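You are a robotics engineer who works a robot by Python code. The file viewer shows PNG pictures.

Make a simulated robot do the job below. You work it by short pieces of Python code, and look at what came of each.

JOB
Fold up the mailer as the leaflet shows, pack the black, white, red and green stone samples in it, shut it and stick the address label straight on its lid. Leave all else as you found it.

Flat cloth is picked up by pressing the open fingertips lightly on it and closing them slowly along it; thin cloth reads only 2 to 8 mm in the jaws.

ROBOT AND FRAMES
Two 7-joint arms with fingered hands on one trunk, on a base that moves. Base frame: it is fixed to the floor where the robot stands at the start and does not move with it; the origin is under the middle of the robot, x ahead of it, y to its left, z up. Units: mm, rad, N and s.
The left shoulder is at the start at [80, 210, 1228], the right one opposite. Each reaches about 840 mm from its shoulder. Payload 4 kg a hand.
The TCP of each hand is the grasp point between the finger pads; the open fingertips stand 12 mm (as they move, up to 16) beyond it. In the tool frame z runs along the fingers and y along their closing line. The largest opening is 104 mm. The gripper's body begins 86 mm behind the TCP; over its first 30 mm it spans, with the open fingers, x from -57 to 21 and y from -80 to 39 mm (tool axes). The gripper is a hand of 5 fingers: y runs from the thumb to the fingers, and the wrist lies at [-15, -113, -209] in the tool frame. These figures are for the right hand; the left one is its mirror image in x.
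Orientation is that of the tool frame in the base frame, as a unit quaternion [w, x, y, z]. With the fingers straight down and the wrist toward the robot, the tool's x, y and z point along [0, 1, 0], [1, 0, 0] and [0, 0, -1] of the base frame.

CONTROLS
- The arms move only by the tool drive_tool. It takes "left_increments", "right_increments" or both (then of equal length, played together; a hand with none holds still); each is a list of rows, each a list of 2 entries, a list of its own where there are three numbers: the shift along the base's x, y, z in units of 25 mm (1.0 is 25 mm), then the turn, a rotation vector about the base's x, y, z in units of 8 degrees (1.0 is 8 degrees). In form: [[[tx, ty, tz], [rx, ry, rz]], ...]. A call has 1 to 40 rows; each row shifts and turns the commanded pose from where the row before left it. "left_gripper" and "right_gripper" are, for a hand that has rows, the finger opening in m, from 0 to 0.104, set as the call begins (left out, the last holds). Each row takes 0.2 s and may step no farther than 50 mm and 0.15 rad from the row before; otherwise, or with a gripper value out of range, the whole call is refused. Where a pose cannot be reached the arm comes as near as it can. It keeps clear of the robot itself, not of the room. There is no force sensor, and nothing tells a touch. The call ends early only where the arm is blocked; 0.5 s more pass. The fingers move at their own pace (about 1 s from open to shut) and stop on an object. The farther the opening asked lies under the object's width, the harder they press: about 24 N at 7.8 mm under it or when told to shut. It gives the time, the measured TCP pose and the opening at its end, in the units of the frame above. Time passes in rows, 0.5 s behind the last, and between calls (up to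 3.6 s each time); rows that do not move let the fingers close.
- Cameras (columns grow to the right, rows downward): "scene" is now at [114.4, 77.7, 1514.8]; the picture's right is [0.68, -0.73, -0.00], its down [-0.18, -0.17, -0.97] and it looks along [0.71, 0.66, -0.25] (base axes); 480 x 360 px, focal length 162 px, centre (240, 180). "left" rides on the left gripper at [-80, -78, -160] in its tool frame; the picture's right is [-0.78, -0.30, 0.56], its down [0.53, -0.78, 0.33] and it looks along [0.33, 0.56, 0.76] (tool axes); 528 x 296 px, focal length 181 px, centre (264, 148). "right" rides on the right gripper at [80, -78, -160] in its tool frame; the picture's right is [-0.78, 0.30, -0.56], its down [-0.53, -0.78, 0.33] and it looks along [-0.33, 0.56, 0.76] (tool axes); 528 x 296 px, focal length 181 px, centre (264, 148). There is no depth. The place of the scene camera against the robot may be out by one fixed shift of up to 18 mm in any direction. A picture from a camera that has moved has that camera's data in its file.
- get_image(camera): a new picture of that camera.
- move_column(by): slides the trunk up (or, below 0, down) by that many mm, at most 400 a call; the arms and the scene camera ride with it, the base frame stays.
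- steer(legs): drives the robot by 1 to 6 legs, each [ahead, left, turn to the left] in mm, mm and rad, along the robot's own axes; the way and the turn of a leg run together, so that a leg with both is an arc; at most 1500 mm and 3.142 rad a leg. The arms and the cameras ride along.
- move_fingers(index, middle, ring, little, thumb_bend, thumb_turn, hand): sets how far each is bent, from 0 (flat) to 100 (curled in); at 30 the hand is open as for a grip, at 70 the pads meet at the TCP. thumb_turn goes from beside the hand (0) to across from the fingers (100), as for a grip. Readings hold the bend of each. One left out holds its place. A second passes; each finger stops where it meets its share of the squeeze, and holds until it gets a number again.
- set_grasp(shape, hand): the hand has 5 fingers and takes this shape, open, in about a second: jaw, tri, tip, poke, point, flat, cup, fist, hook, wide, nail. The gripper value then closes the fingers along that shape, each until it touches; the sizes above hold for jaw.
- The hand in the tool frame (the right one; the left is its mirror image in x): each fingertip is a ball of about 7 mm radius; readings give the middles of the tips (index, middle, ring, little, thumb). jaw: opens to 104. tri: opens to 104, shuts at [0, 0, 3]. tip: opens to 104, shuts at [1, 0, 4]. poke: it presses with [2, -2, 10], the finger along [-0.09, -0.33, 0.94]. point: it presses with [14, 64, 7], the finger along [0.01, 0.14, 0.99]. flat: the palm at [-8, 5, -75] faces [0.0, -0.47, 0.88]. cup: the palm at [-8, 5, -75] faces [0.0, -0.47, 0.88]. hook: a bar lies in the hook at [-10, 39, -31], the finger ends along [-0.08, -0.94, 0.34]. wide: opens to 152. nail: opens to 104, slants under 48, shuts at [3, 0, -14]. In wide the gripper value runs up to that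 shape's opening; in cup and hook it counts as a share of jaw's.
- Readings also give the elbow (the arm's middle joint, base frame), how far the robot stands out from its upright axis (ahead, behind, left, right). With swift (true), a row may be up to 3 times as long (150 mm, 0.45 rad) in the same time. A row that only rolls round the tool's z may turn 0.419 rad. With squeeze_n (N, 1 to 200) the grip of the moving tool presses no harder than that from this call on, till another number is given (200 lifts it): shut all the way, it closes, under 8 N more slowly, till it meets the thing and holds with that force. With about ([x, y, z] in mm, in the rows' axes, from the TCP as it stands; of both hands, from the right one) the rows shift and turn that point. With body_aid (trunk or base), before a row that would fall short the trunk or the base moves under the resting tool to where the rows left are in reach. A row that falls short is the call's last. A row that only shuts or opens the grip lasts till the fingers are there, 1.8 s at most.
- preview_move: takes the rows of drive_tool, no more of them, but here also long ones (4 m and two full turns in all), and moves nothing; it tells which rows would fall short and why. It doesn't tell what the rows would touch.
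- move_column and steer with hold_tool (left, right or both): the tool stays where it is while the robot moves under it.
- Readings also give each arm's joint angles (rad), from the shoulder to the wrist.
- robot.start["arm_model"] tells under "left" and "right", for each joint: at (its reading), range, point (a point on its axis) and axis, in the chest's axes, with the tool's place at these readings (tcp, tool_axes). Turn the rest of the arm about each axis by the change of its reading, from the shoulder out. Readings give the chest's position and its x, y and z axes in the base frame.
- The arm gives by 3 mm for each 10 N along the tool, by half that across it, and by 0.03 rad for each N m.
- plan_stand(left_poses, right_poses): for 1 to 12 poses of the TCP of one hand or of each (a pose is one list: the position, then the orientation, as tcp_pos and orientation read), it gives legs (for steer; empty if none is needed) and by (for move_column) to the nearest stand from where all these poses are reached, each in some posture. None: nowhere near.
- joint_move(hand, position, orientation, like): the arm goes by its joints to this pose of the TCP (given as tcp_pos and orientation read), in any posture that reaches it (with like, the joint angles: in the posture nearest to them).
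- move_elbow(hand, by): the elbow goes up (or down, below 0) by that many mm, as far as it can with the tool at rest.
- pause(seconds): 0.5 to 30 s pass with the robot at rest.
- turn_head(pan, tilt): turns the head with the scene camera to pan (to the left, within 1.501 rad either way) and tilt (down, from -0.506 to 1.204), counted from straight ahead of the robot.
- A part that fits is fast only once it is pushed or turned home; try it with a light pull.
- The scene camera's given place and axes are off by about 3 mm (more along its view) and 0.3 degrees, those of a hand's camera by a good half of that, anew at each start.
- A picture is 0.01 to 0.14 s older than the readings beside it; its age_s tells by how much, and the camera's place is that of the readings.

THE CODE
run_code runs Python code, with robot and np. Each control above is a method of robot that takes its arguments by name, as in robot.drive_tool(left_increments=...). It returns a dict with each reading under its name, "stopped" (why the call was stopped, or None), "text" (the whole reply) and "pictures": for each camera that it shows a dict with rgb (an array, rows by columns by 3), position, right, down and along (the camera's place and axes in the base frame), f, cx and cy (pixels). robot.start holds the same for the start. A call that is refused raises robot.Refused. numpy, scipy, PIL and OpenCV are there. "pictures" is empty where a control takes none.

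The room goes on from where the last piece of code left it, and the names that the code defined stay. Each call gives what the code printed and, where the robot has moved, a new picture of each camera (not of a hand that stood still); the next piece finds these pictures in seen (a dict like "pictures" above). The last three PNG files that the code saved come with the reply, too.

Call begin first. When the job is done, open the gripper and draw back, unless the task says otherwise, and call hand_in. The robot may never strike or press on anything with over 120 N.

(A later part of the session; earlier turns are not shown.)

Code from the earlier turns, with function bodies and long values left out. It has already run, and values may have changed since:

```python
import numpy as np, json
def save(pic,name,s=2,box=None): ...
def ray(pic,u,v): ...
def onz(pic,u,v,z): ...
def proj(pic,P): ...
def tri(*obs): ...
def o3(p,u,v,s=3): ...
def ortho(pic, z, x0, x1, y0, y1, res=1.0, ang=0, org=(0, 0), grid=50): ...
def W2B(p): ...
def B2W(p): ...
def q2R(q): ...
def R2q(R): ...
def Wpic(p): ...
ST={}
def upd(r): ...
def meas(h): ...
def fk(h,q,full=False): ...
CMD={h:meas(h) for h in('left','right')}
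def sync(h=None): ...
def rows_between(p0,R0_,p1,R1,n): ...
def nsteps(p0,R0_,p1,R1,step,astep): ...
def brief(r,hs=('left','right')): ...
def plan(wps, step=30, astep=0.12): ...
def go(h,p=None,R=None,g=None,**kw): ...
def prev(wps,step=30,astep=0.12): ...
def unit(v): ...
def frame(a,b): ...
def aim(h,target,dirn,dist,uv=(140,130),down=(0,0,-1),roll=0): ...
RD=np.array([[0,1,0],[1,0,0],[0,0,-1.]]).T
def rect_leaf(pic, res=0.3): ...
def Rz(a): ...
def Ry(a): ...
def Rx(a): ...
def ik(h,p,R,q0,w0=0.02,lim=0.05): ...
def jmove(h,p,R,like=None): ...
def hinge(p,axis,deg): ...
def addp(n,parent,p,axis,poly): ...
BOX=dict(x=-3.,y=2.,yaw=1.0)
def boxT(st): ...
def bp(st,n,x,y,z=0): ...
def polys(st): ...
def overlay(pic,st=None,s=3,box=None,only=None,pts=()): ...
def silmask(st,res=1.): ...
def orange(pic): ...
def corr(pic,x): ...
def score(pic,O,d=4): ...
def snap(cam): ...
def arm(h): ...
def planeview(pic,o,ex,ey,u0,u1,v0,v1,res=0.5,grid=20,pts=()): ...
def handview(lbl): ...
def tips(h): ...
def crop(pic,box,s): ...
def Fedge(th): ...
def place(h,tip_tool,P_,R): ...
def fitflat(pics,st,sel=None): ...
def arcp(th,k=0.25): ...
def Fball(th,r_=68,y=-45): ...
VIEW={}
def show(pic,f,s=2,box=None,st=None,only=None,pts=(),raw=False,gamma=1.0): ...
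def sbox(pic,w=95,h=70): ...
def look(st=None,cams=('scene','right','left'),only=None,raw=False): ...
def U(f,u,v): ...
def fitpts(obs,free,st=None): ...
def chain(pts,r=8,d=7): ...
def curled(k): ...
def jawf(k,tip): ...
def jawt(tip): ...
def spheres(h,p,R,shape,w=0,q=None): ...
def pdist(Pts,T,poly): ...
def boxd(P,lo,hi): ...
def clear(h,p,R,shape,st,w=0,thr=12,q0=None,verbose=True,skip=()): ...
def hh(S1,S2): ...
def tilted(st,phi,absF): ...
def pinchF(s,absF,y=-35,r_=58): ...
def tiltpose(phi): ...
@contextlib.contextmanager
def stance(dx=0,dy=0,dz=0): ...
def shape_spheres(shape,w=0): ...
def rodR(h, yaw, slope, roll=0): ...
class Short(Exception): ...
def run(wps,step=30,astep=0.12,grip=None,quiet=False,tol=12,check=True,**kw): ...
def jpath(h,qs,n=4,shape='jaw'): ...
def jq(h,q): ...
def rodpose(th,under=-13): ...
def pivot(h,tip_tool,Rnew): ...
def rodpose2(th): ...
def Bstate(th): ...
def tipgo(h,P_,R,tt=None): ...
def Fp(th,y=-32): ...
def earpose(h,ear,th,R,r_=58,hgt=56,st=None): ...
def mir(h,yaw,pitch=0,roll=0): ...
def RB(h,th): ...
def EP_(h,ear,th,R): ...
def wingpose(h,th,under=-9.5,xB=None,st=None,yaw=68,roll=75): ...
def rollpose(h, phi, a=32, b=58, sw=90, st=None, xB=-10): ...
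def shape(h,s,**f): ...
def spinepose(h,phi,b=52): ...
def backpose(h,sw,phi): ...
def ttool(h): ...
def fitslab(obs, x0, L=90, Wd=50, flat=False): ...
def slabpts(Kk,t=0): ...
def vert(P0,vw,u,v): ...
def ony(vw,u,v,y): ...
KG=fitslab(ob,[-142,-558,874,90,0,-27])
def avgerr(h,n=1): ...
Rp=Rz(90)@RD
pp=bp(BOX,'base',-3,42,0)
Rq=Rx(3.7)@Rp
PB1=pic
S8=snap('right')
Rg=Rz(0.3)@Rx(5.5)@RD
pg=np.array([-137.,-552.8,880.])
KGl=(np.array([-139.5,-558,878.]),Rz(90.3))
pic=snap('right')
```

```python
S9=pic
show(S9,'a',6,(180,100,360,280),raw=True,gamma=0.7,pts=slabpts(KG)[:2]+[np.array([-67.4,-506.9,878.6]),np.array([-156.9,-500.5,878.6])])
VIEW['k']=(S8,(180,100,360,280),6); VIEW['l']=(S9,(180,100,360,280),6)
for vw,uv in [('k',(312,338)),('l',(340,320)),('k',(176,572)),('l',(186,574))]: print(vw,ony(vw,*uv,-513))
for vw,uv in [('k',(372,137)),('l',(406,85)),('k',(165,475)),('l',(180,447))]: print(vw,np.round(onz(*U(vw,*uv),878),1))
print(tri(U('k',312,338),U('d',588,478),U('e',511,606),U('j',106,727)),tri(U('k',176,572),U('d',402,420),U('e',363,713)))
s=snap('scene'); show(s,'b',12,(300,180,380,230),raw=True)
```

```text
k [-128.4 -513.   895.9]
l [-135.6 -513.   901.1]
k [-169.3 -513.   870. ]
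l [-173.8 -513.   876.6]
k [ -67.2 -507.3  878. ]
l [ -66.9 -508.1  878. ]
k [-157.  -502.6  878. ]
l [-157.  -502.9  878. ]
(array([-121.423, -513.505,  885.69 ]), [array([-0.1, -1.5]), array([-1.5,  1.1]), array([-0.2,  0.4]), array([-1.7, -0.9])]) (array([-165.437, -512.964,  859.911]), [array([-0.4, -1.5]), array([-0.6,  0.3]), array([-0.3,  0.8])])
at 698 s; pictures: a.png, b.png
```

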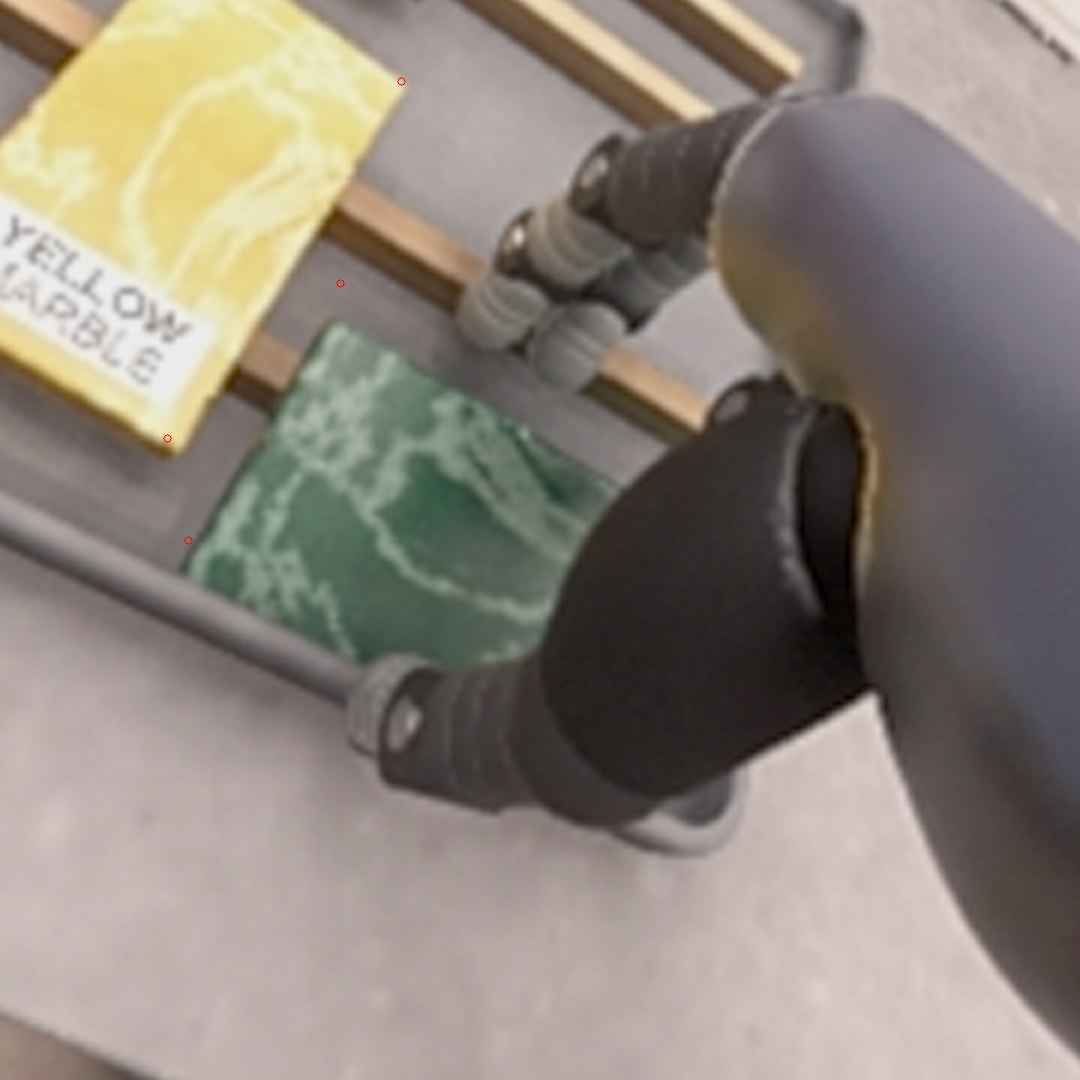

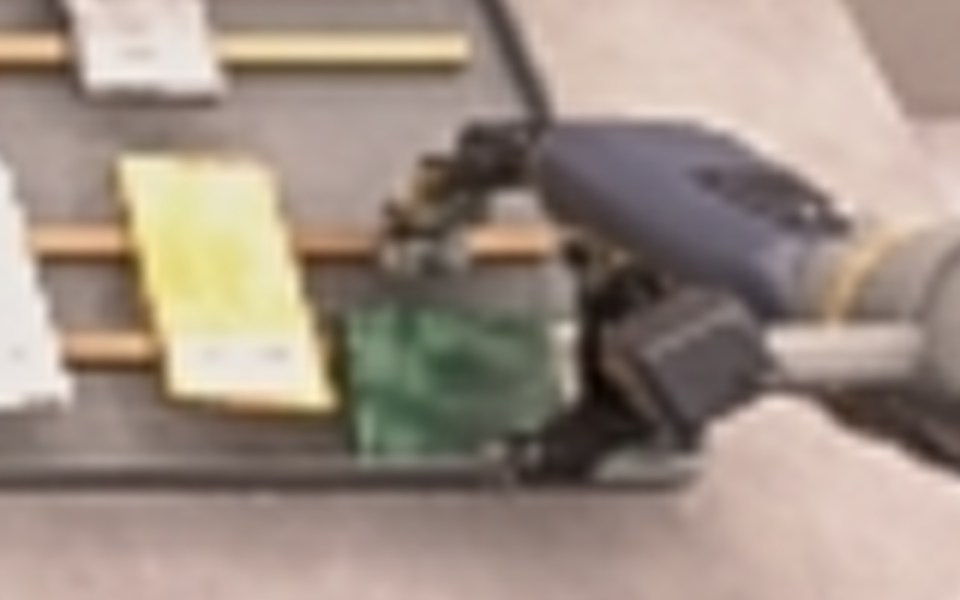

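```python
go('right',pg+[0,0,18],Rg,step=8)
upd(robot.move_fingers(hand='right',index=49,middle=49,little=69)); upd(robot.pause(seconds=2.0)); print(ST['right_bend'],ttool('right'))
lt=ttool('right')[3]; Rg2=Rz(0.3)@Rx(13)@RD
off=np.array([1.8,-1,0])
def lgo(P_,R,**k): go('right',place('right',lt,P_,R)+off,R,**k); upd(robot.pause(seconds=0.5)); print(avgerr('right'),tips('right')[[1,3,4]].round(1).tolist())
lgo([-133,-592,900],Rg2,step=8,astep=0.06)
lgo([-133,-592,887],Rg2,step=2.5)
pic=snap('right'); show(pic,'a',6,(180,100,360,280),raw=True,gamma=0.7,pts=slabpts(KGl))
```

```text
t=698.5 stopped=None
 right p=[-139.4 -550.2  898.6] err=[-2.4  2.6  0.6] aerr=[-0.1  0.1 -0.1] w=59.8 q=[ 1.54  0.31 -0.84  1.87  0.67 -1.55 -0.47]
[49.0, 49.0, 95.0, 69.0, 46.0, 100.0] [[  6.3  33.9   3.5]
 [-10.3  33.6   4.2]
 [-23.9 -14.6 -53.2]
 [-41.7  10.9 -11.9]
 [  0.9 -38.    3.3]]
t=702.6 stopped=None
 right p=[-144.3 -548.5  897.5] err=[-2.   1.3 -0.3] aerr=[-0.1  0.1 -0.1] w=57.4 q=[ 1.54  0.34 -0.79  1.81  0.8  -1.59 -0.45]
[-1.965  1.389 -0.385] [[-110.7, -557.4, 891.0], [-133.3, -591.6, 899.9], [-182.3, -546.9, 894.4]]
t=704.8 stopped=None
 right p=[-144.4 -547.5  885.8] err=[-2.   2.2  1. ] aerr=[-0.4  0.2 -0.1] w=57.4 q=[ 1.55  0.31 -0.8   1.78  0.78 -1.56 -0.49]
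[-3.272  1.539  0.715] [[-112.0, -557.4, 879.1], [-134.0, -591.9, 888.6], [-183.6, -546.6, 882.6]]
at 705 s; pictures: scene, right, a.png
```

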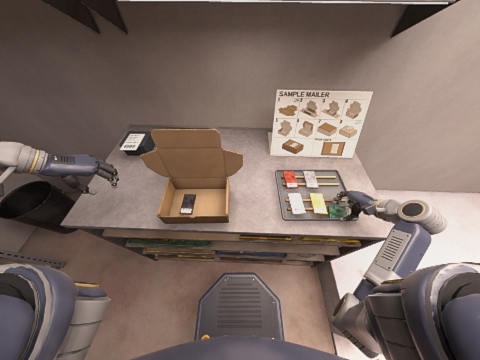

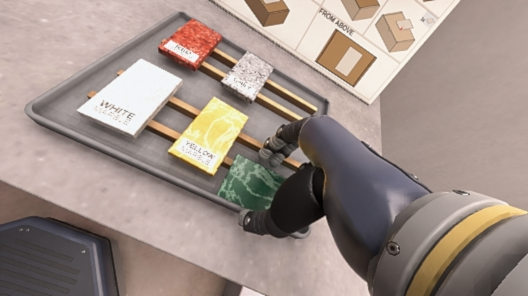

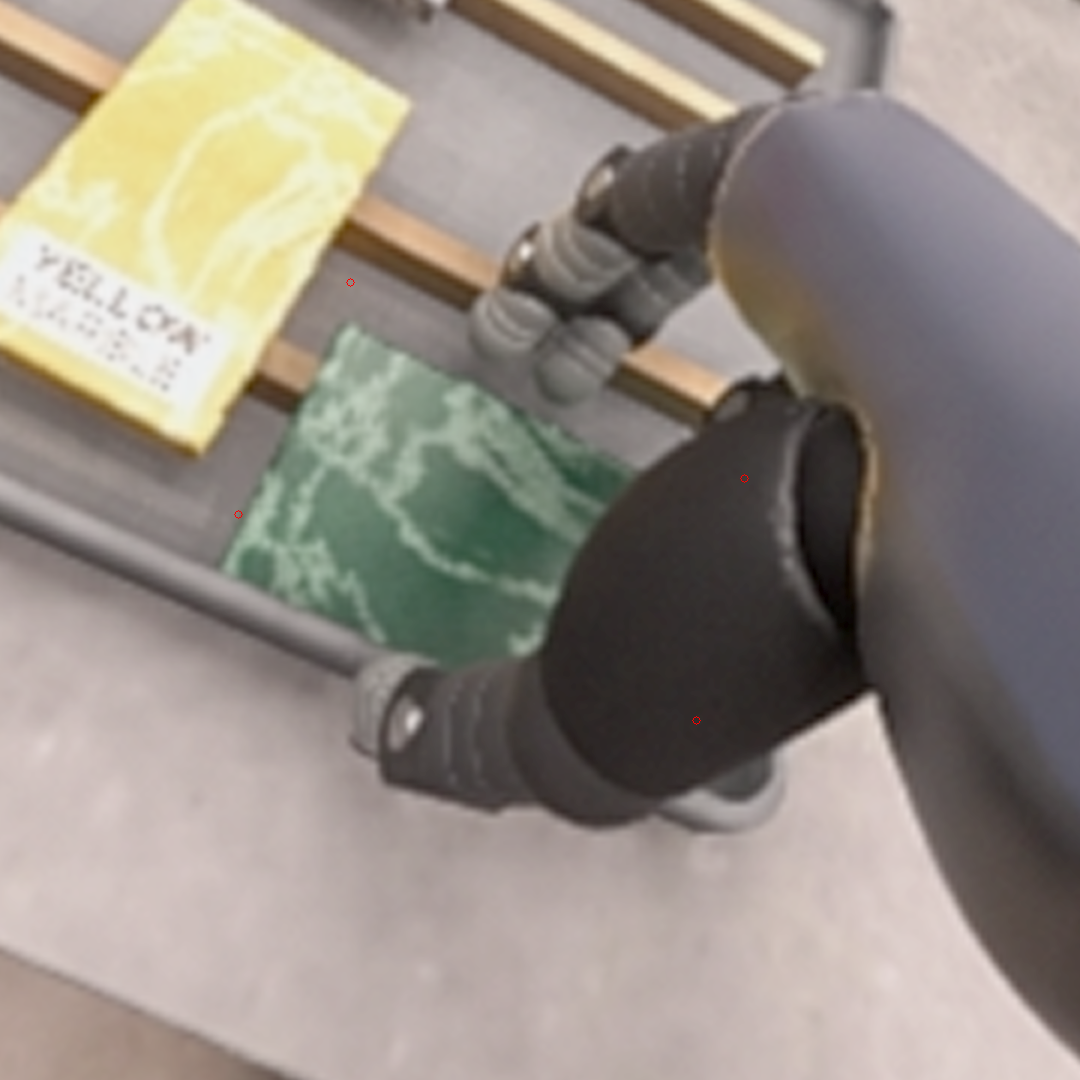

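```python
lgo([-132,-592,885],Rg2,step=2,quiet=True)
pic=snap('right'); show(pic,'a',6,(180,100,360,280),raw=True,gamma=0.7,pts=slabpts(KGl))
if avgerr('right')[2]<2.5: lgo([-132,-592,883],Rg2,step=2,quiet=True)
print(ST['right_bend'],ttool('right')[3])
pic=snap('right'); show(pic,'b',6,(180,100,360,280),raw=True,gamma=0.7,pts=slabpts(KGl))
```

```text
[-2.325  0.696  1.615] [[-110.1, -558.3, 878.1], [-131.6, -591.9, 888.7], [-181.7, -547.4, 881.4]]
[-2.053  0.932  2.715] [[-109.8, -558.0, 877.3], [-129.5, -591.4, 887.2], [-181.4, -547.3, 880.4]]
[49.0, 49.0, 95.0, 67.0, 46.0, 100.0] [-40.9  13.8 -12.6]
at 708 s; pictures: scene, a.png, b.png
```

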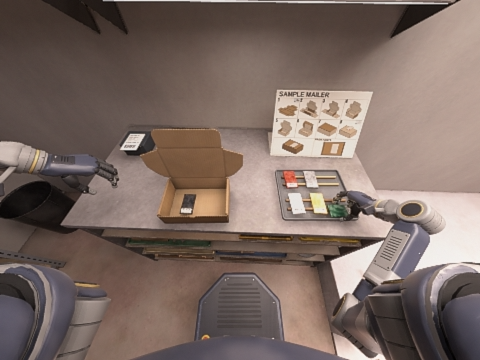

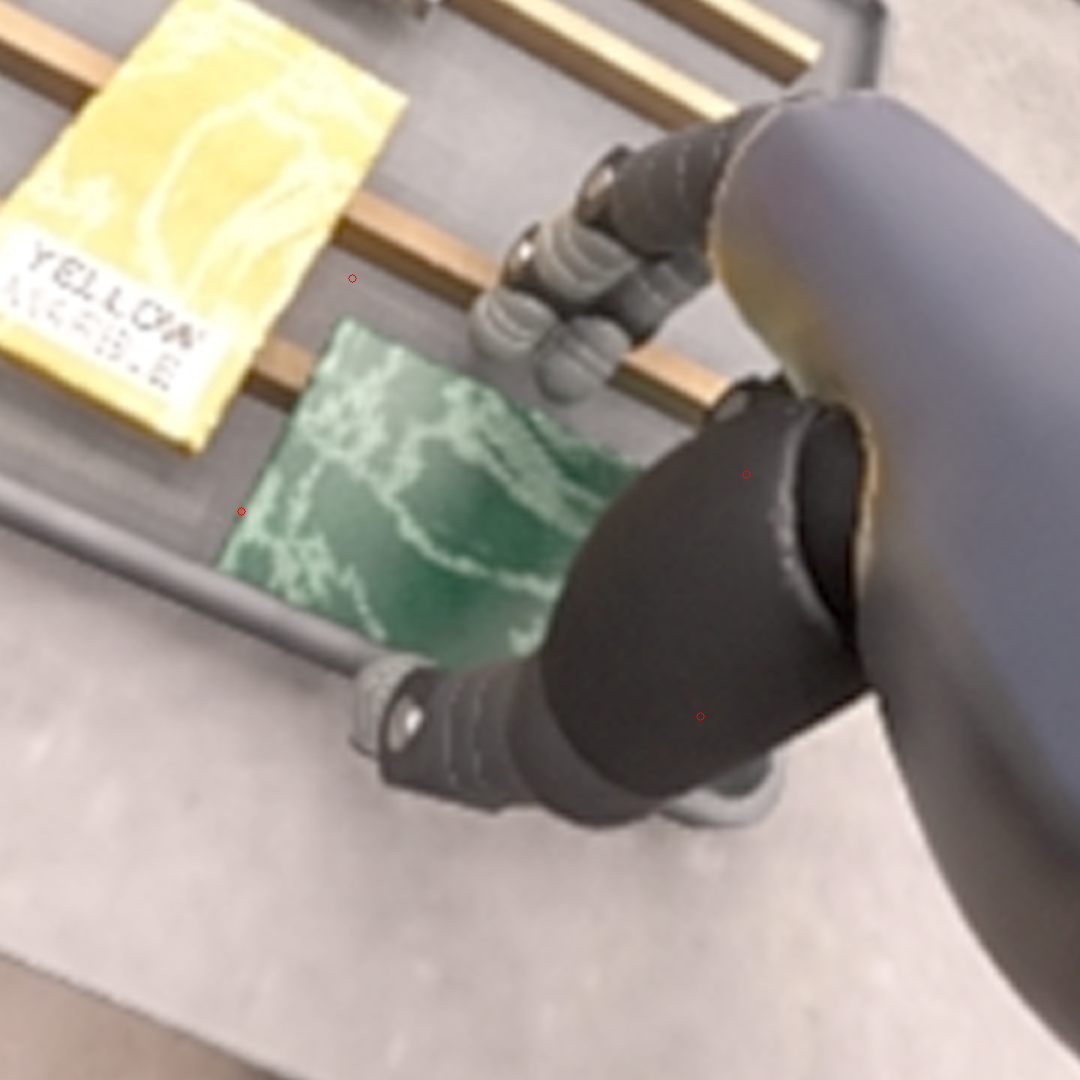

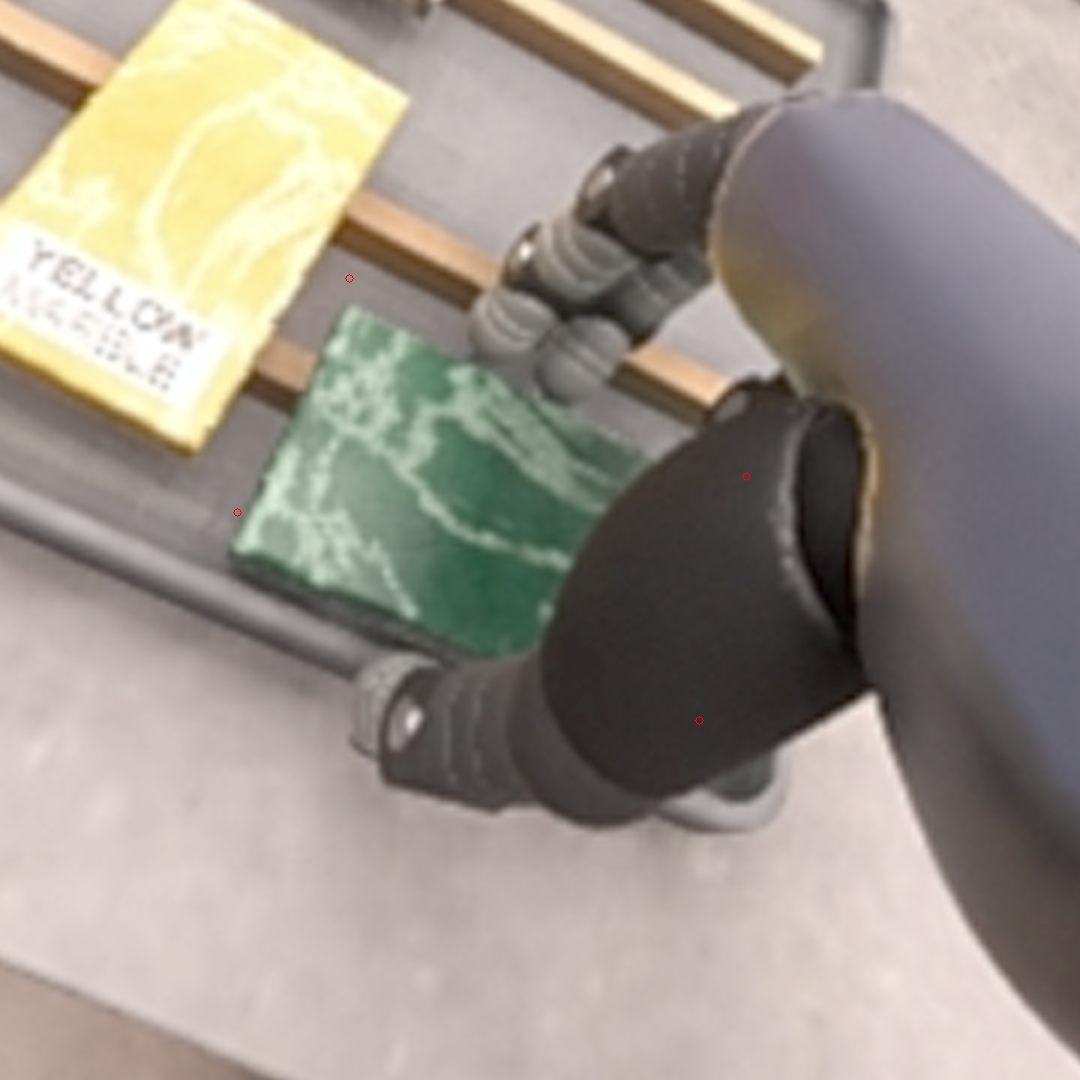

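```python
p,R=pivot('right',lt,Rz(0.3)@Rx(5.5)@RD)
go('right',p,R,step=2,astep=0.03); upd(robot.pause(seconds=0.5)); print(avgerr('right'),tips('right'))
pic=snap('right'); show(pic,'a',6,(180,100,360,280),raw=True,gamma=0.7,pts=slabpts(KGl))
upd(robot.move_fingers(hand='right',index=62,middle=62,thumb_bend=62)); upd(robot.pause(seconds=1.5)); print(ST['right_bend'],ttool('right'),tips('right'))
pic=snap('right'); show(pic,'b',6,(180,100,360,280),raw=True,gamma=0.7,pts=slabpts(KGl))
```

```text
t=709.4 stopped=None
 right p=[-143.  -547.9  878.2] err=[-1.7  2.5  3. ] aerr=[-0.6 -0.4 -0.3] w=57.5 q=[ 1.56  0.22 -0.83  1.86  0.63 -1.5  -0.55]
[-1.697  1.39   1.648] [[-109.132 -542.397  873.825]
 [-109.414 -558.873  871.683]
 [-157.53  -577.478  927.733]
 [-139.058 -591.372  885.943]
 [-181.025 -547.882  873.632]]
[54.0, 54.0, 95.0, 70.0, 54.0, 99.0] [[  6.9  27.1   6. ]
 [-10.8  26.3   6.1]
 [-23.9 -14.6 -53.2]
 [-40.8  10.1 -12.9]
 [  1.6 -34.2   3.9]] [[-117.017 -542.141  873.281]
 [-117.948 -559.763  871.686]
 [-158.707 -577.551  929.852]
 [-134.294 -591.15   888.152]
 [-178.346 -547.169  875.207]]
at 713 s; pictures: scene, right, a.png, b.png
```

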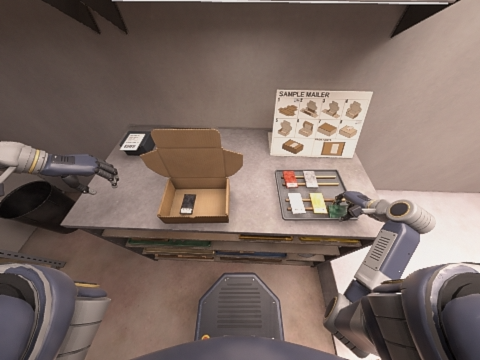

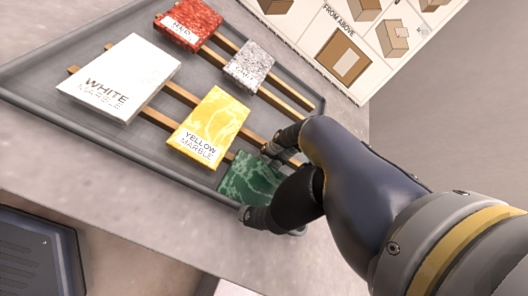

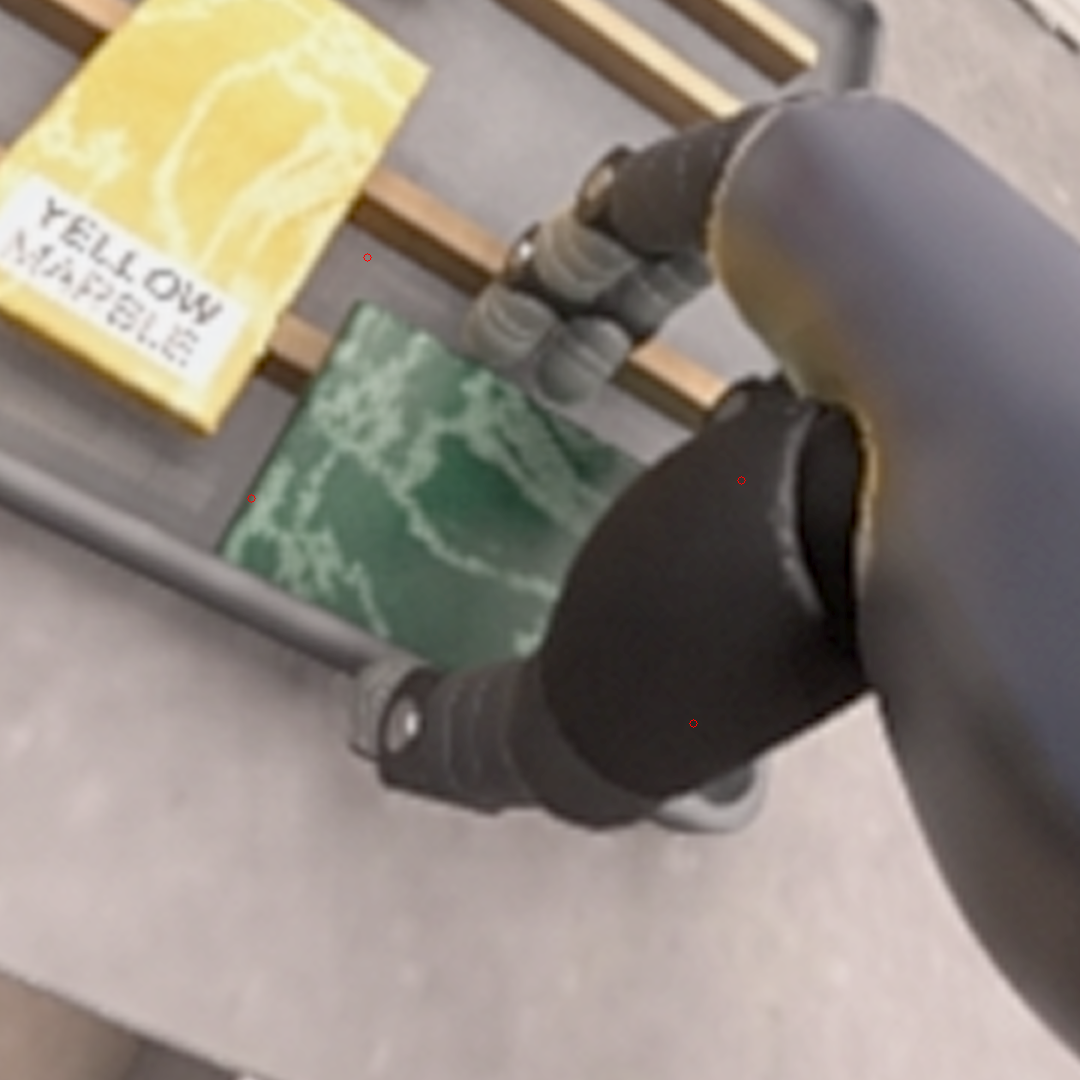

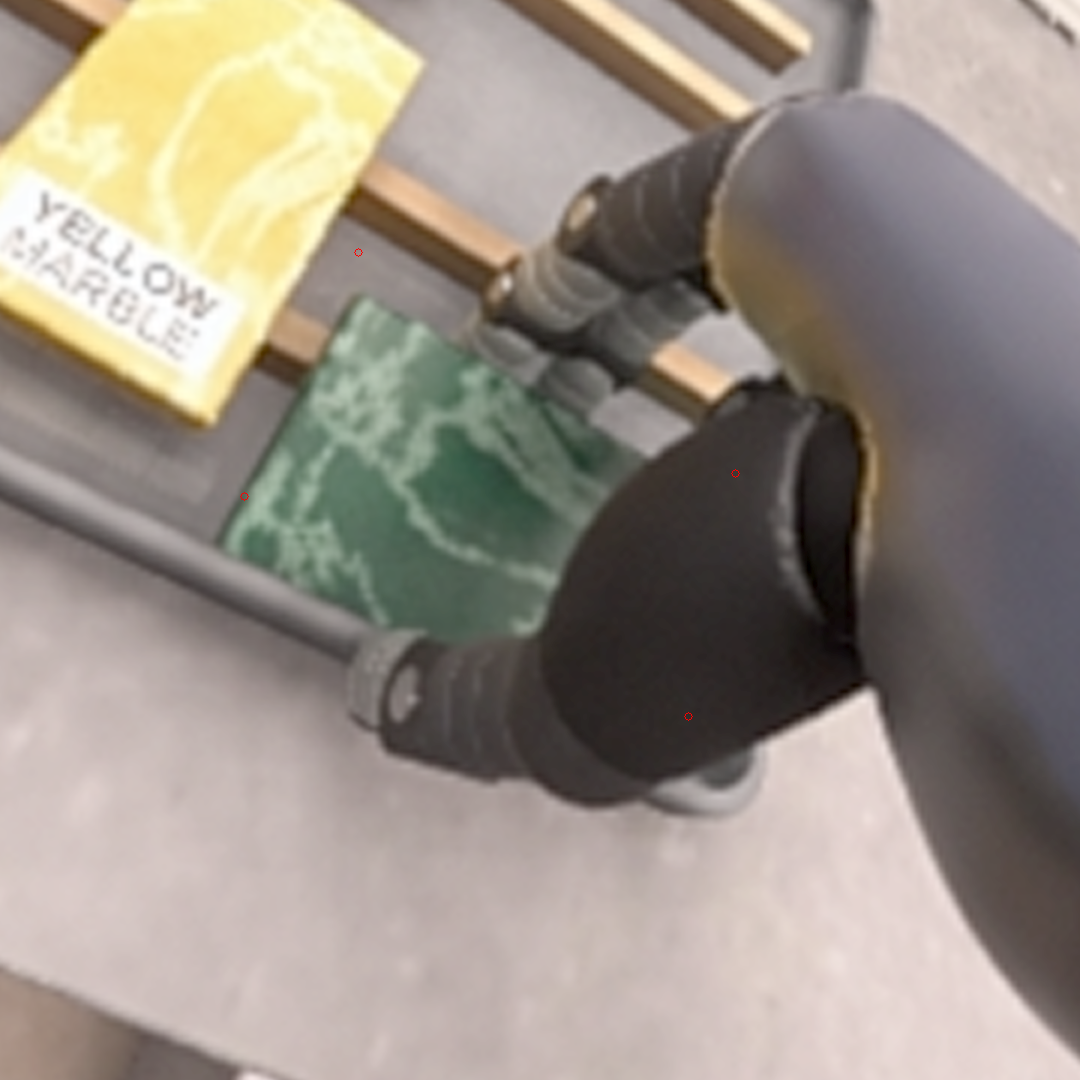

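```python
upd(robot.move_fingers(hand='right',index=48,middle=48,thumb_bend=46)); upd(robot.pause(seconds=1.0))
go('right',CMD['right'][0]+[0,0,20],CMD['right'][1],step=6)
upd(robot.move_fingers(hand='right',little=67)); upd(robot.pause(seconds=1.5)); print(ST['right_bend'],ttool('right'))
lt=ttool('right')[3]; Rg2=Rz(0.3)@Rx(9.5)@RD
lgo([-131.5,-592,898],Rg2,step=8,astep=0.06,quiet=True)
lgo([-131.5,-592,886],Rg2,step=2.5,quiet=True)
pic=snap('right'); show(pic,'a',6,(180,100,360,280),raw=True,gamma=0.7,pts=slabpts(KGl))
lgo([-129,-592,883.5],Rg2,step=1.5,quiet=True)
print(ST['right_bend'],ttool('right')[3])
pic=snap('right'); show(pic,'b',6,(180,100,360,280),raw=True,gamma=0.7,pts=slabpts(KGl))
```

```text
t=716.3 stopped=None
 right p=[-144.  -549.1  895.4] err=[-2.6  1.3  0.2] aerr=[-0.1  0.1 -0.3] w=60.9 q=[ 1.53  0.27 -0.82  1.88  0.65 -1.56 -0.49]
[48.0, 48.0, 95.0, 66.0, 45.0, 99.0] [[  6.   36.2   4.1]
 [-10.8  34.9   3.9]
 [-23.9 -14.6 -53.2]
 [-43.1  14.3 -11.9]
 [  0.4 -40.1   2.6]]
[-2.006 -0.055  0.923] [[-111.3, -558.6, 888.6], [-131.8, -593.1, 899.1], [-186.3, -547.9, 891.9]]
[-1.829  2.489  1.223] [[-111.1, -556.1, 877.0], [-134.2, -589.7, 888.0], [-186.2, -545.4, 880.1]]
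[-2.945  0.348  2.123] [[-109.8, -558.2, 875.4], [-131.8, -590.4, 887.5], [-184.8, -547.6, 878.6]]
[48.0, 48.0, 95.0, 68.0, 45.0, 99.0] [-40.7  12.7 -12.9]
at 724 s; pictures: scene, right, a.png, b.png
```

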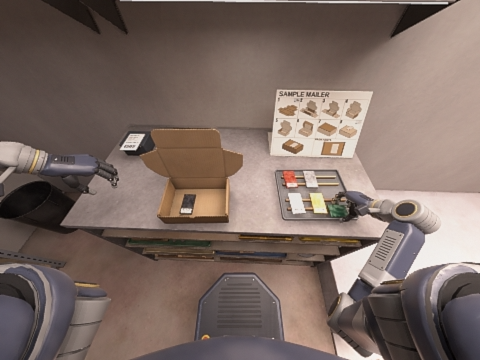

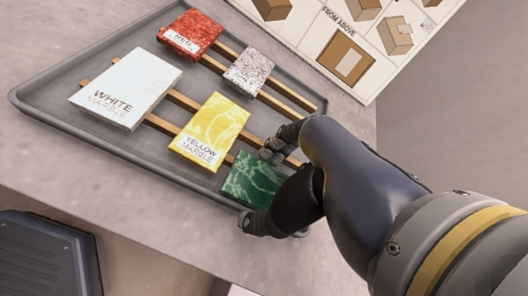

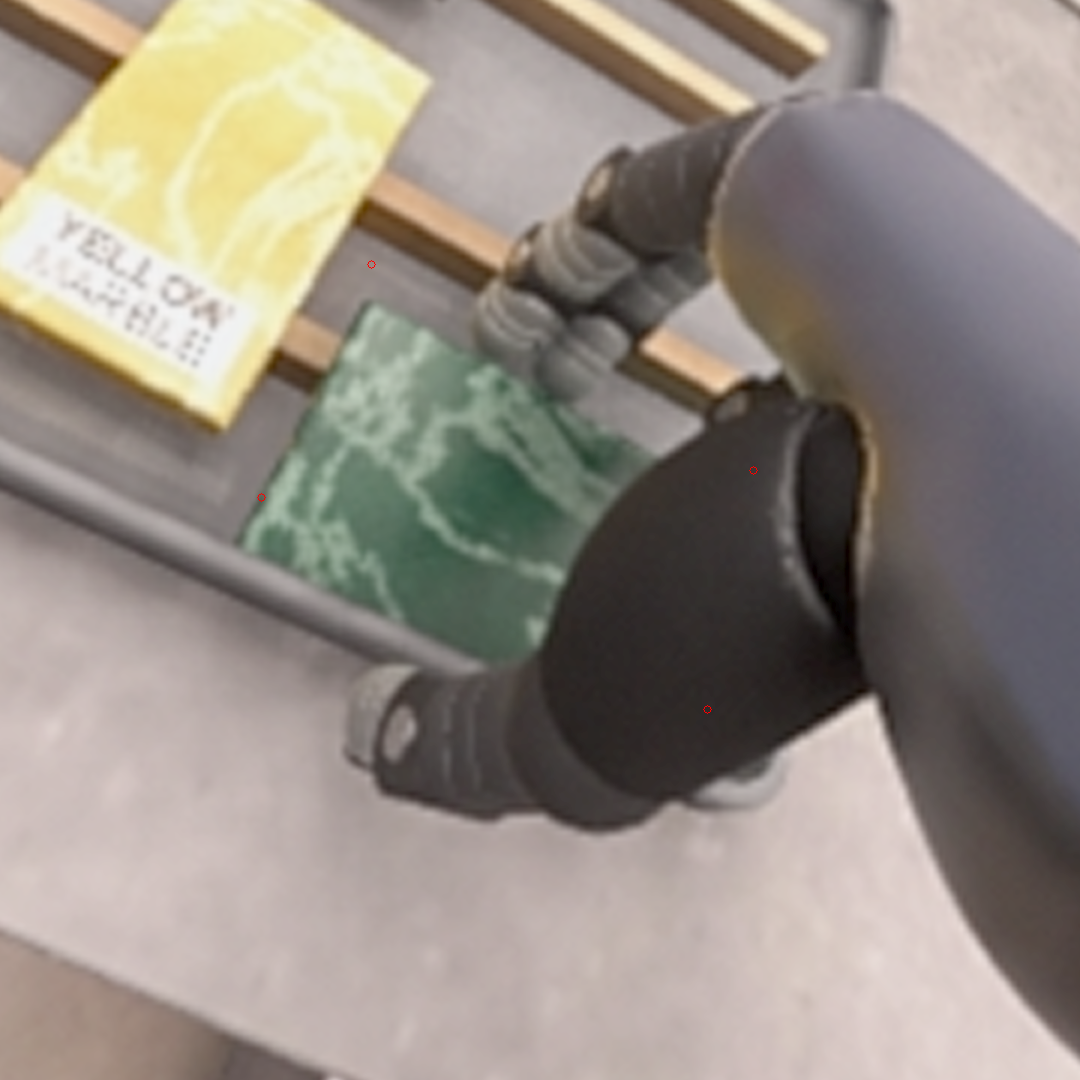

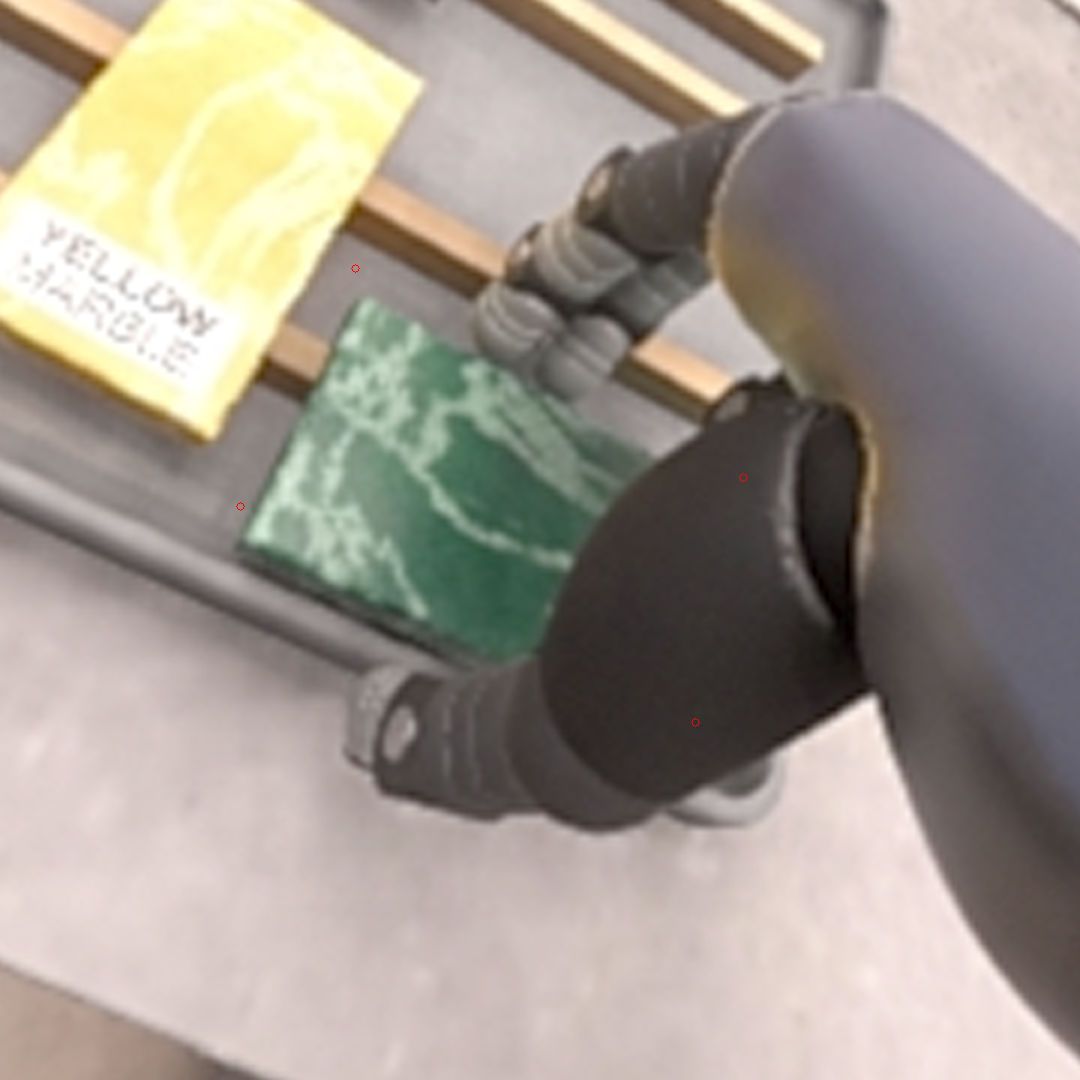

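```python
lgo([-123.5,-592,884],Rg2,step=1.5,quiet=True)
print(ST['right_bend'],ttool('right')[3])
pic=snap('right'); show(pic,'b',6,(180,100,360,280),raw=True,gamma=0.7,pts=slabpts(KGl))
```

```text
[-1.305  0.676  3.123] [[-102.5, -557.8, 877.1], [-124.5, -592.2, 887.2], [-177.6, -547.4, 879.8]]
[48.0, 48.0, 95.0, 67.0, 45.0, 99.0] [-43.2  12.7 -11.3]
at 726 s; pictures: scene, right, b.png
```

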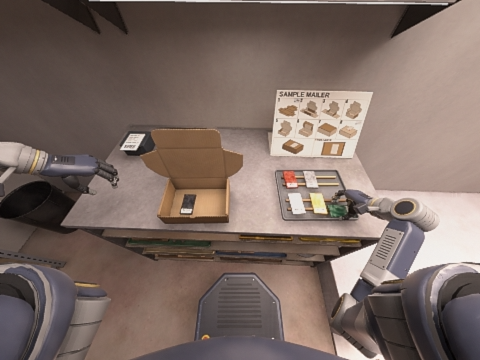

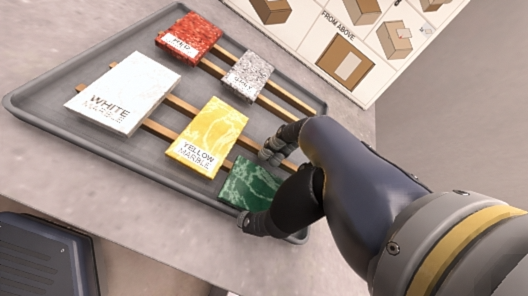

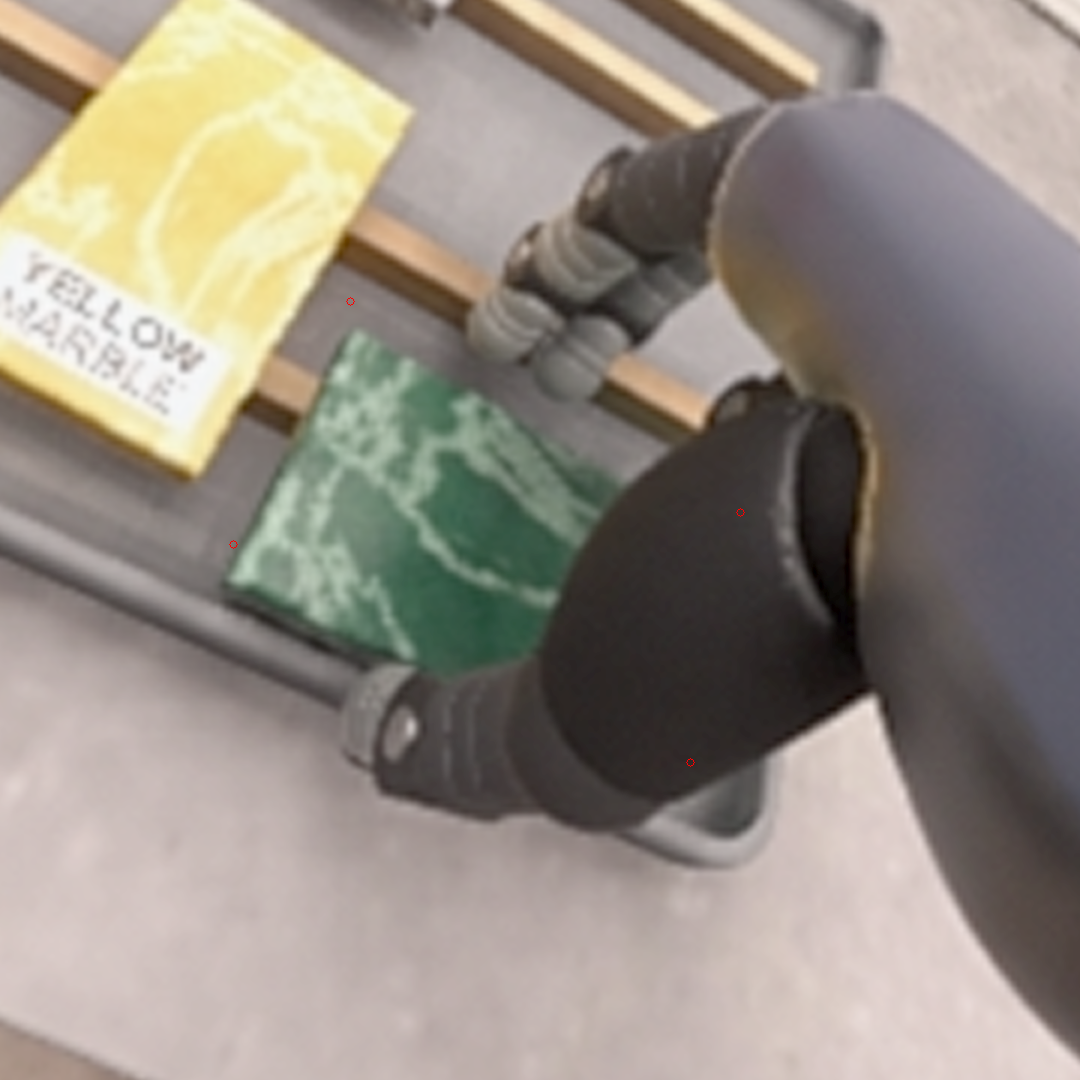

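```python
upd(robot.move_fingers(hand='right',index=51,middle=51))
p,R=pivot('right',lt,Rz(0.3)@Rx(6)@RD)
go('right',p+[0,0,0.5],R,step=1,astep=0.015); upd(robot.pause(seconds=0.5)); print(avgerr('right'),tips('right'))
pic=snap('right'); show(pic,'a',6,(180,100,360,280),raw=True,gamma=0.7,pts=slabpts(KGl))
```

```text
t=728.2 stopped=None
 right p=[-137.4 -547.3  880. ] err=[-1.1  1.7  2.8] aerr=[-0.4 -0.1 -0.1] w=56.8 q=[ 1.55  0.26 -0.85  1.84  0.65 -1.5  -0.52]
[-1.368  1.576  2.73 ] [[-106.329 -540.954  876.192]
 [-106.355 -558.029  875.08 ]
 [-152.039 -576.551  930.455]
 [-126.401 -591.247  886.741]
 [-177.703 -546.911  877.378]]
at 729 s; pictures: scene, right, a.png
```

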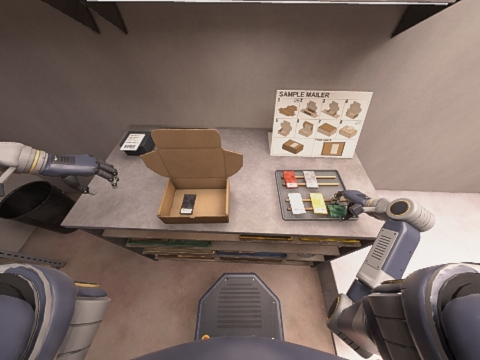

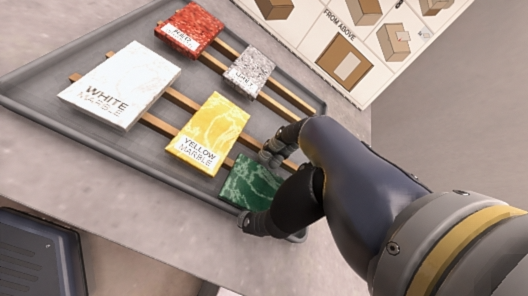

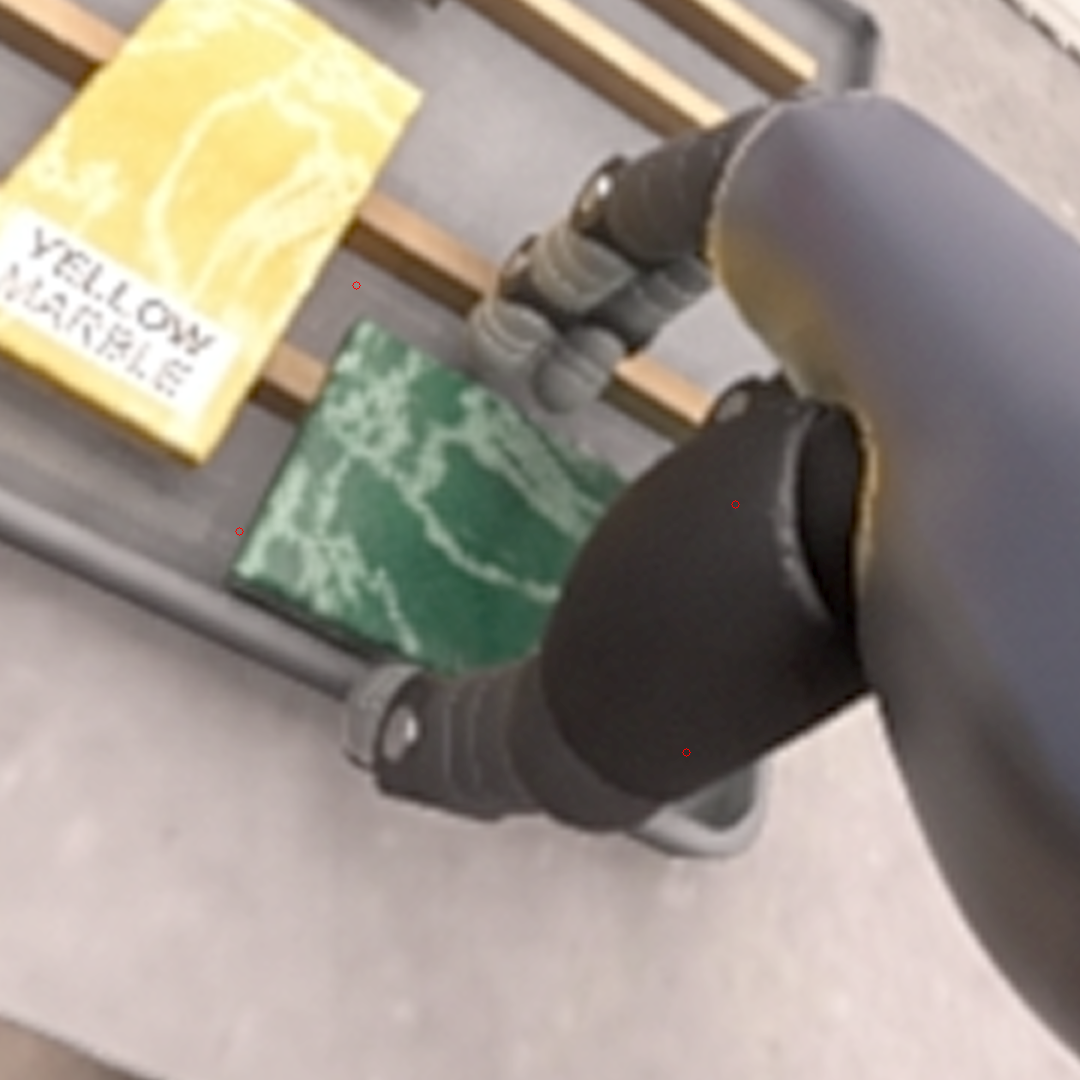

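```python
upd(robot.move_fingers(hand='right',thumb_bend=57)); upd(robot.pause(seconds=1.2)); print(ST['right_bend'],ttool('right')[[0,1,3,4]],tips('right')[[0,1,3,4]])
pic=snap('right'); show(pic,'a',6,(180,100,360,280),raw=True,gamma=0.7,pts=slabpts(KGl))
```

```text
[50.0, 50.0, 95.0, 66.0, 56.0, 100.0] [[  6.1  31.3   4. ]
 [-11.2  31.2   3.7]
 [-43.8  12.5 -10. ]
 [  0.4 -32.2   3.8]] [[-108.222 -540.259  877.218]
 [-108.296 -557.508  875.858]
 [-126.91  -591.304  886.418]
 [-171.713 -546.06   877.044]]
at 731 s; pictures: scene, right, a.png
```

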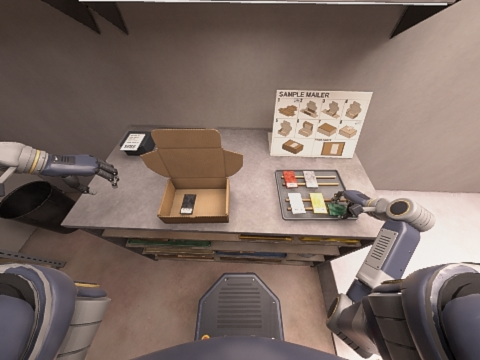

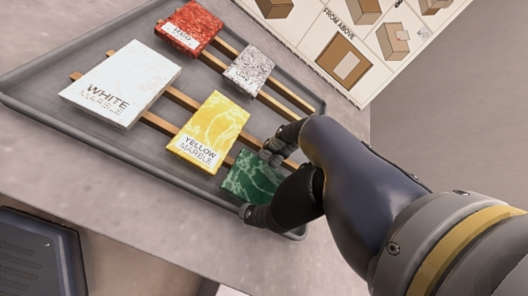

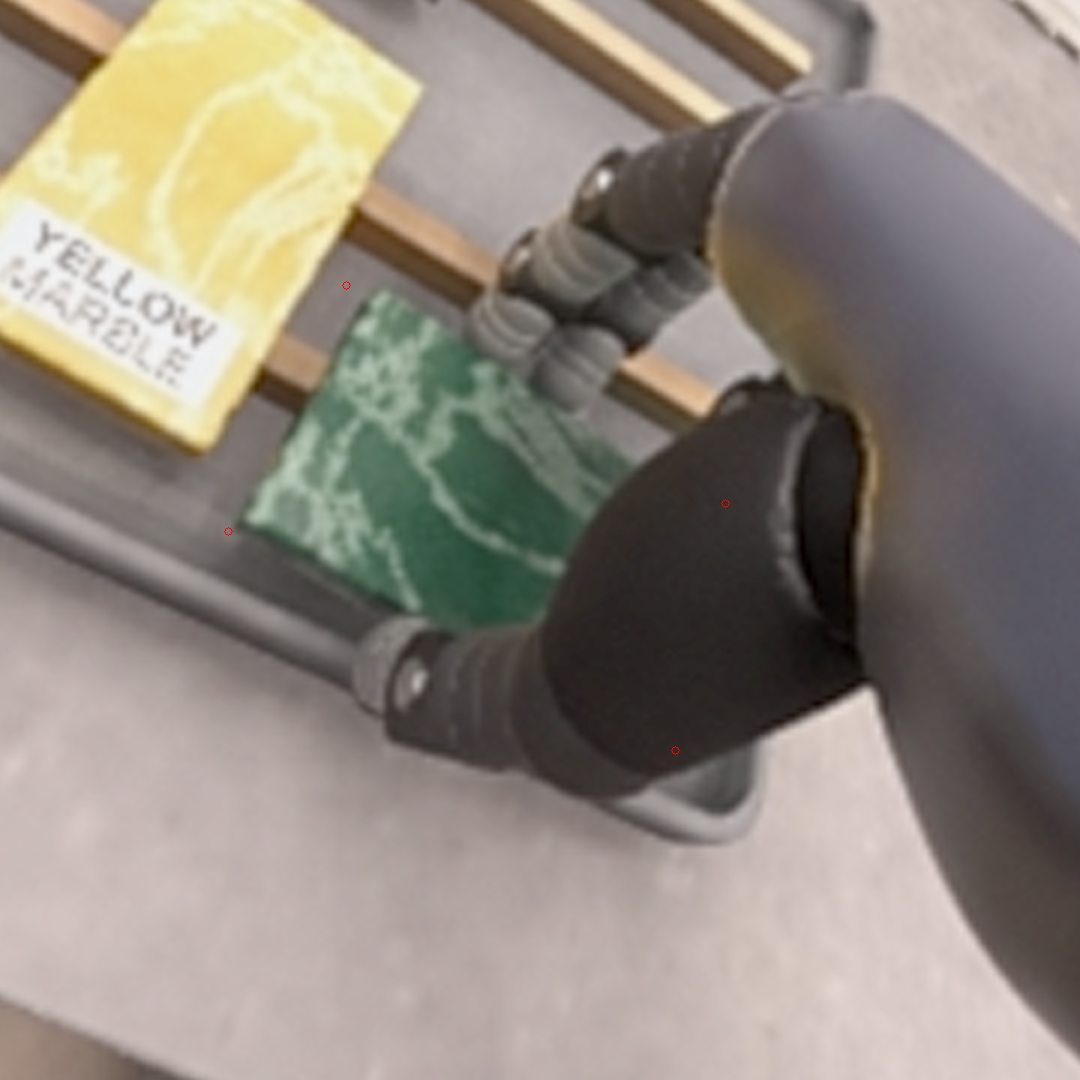

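```python
upd(robot.move_fingers(hand='right',index=60,middle=60,thumb_bend=62)); upd(robot.pause(seconds=1.0)); print(ST['right_bend'],ttool('right')[[0,1,4]],ST['right_grip_width'])
go('right',CMD['right'][0]+[0,0,3],CMD['right'][1],step=2,quiet=True)
upd(robot.move_fingers(hand='right',little=90)); upd(robot.pause(seconds=0.5))
go('right',CMD['right'][0]+[3,0,9],Rz(0.3)@Rx(5)@RD,step=3); upd(robot.pause(seconds=2)); print(ST['right_bend'],ttool('right')[[0,1,4]],ST['right_grip_width'])
pic=snap('right'); show(pic,'a',6,(180,100,360,280),raw=True,gamma=0.7)
```

```text
[52.0, 53.0, 95.0, 71.0, 58.0, 100.0] [[  6.8  29.1   4.8]
 [-12.   27.7   5.2]
 [  1.5 -30.4   5. ]] 45.9
t=736.5 stopped=None
 right p=[-137.9 -547.9  888.7] err=[-4.6  1.  -0.5] aerr=[ 0.2  0.  -0.1] w=45.4 q=[ 1.53  0.28 -0.85  1.86  0.64 -1.52 -0.48]
[51.0, 53.0, 95.0, 78.0, 59.0, 99.0] [[  7.2  30.5   6.2]
 [-12.   28.4   6.2]
 [  2.9 -29.8   4.5]] 45.4
at 738 s; pictures: scene, right, a.png
```

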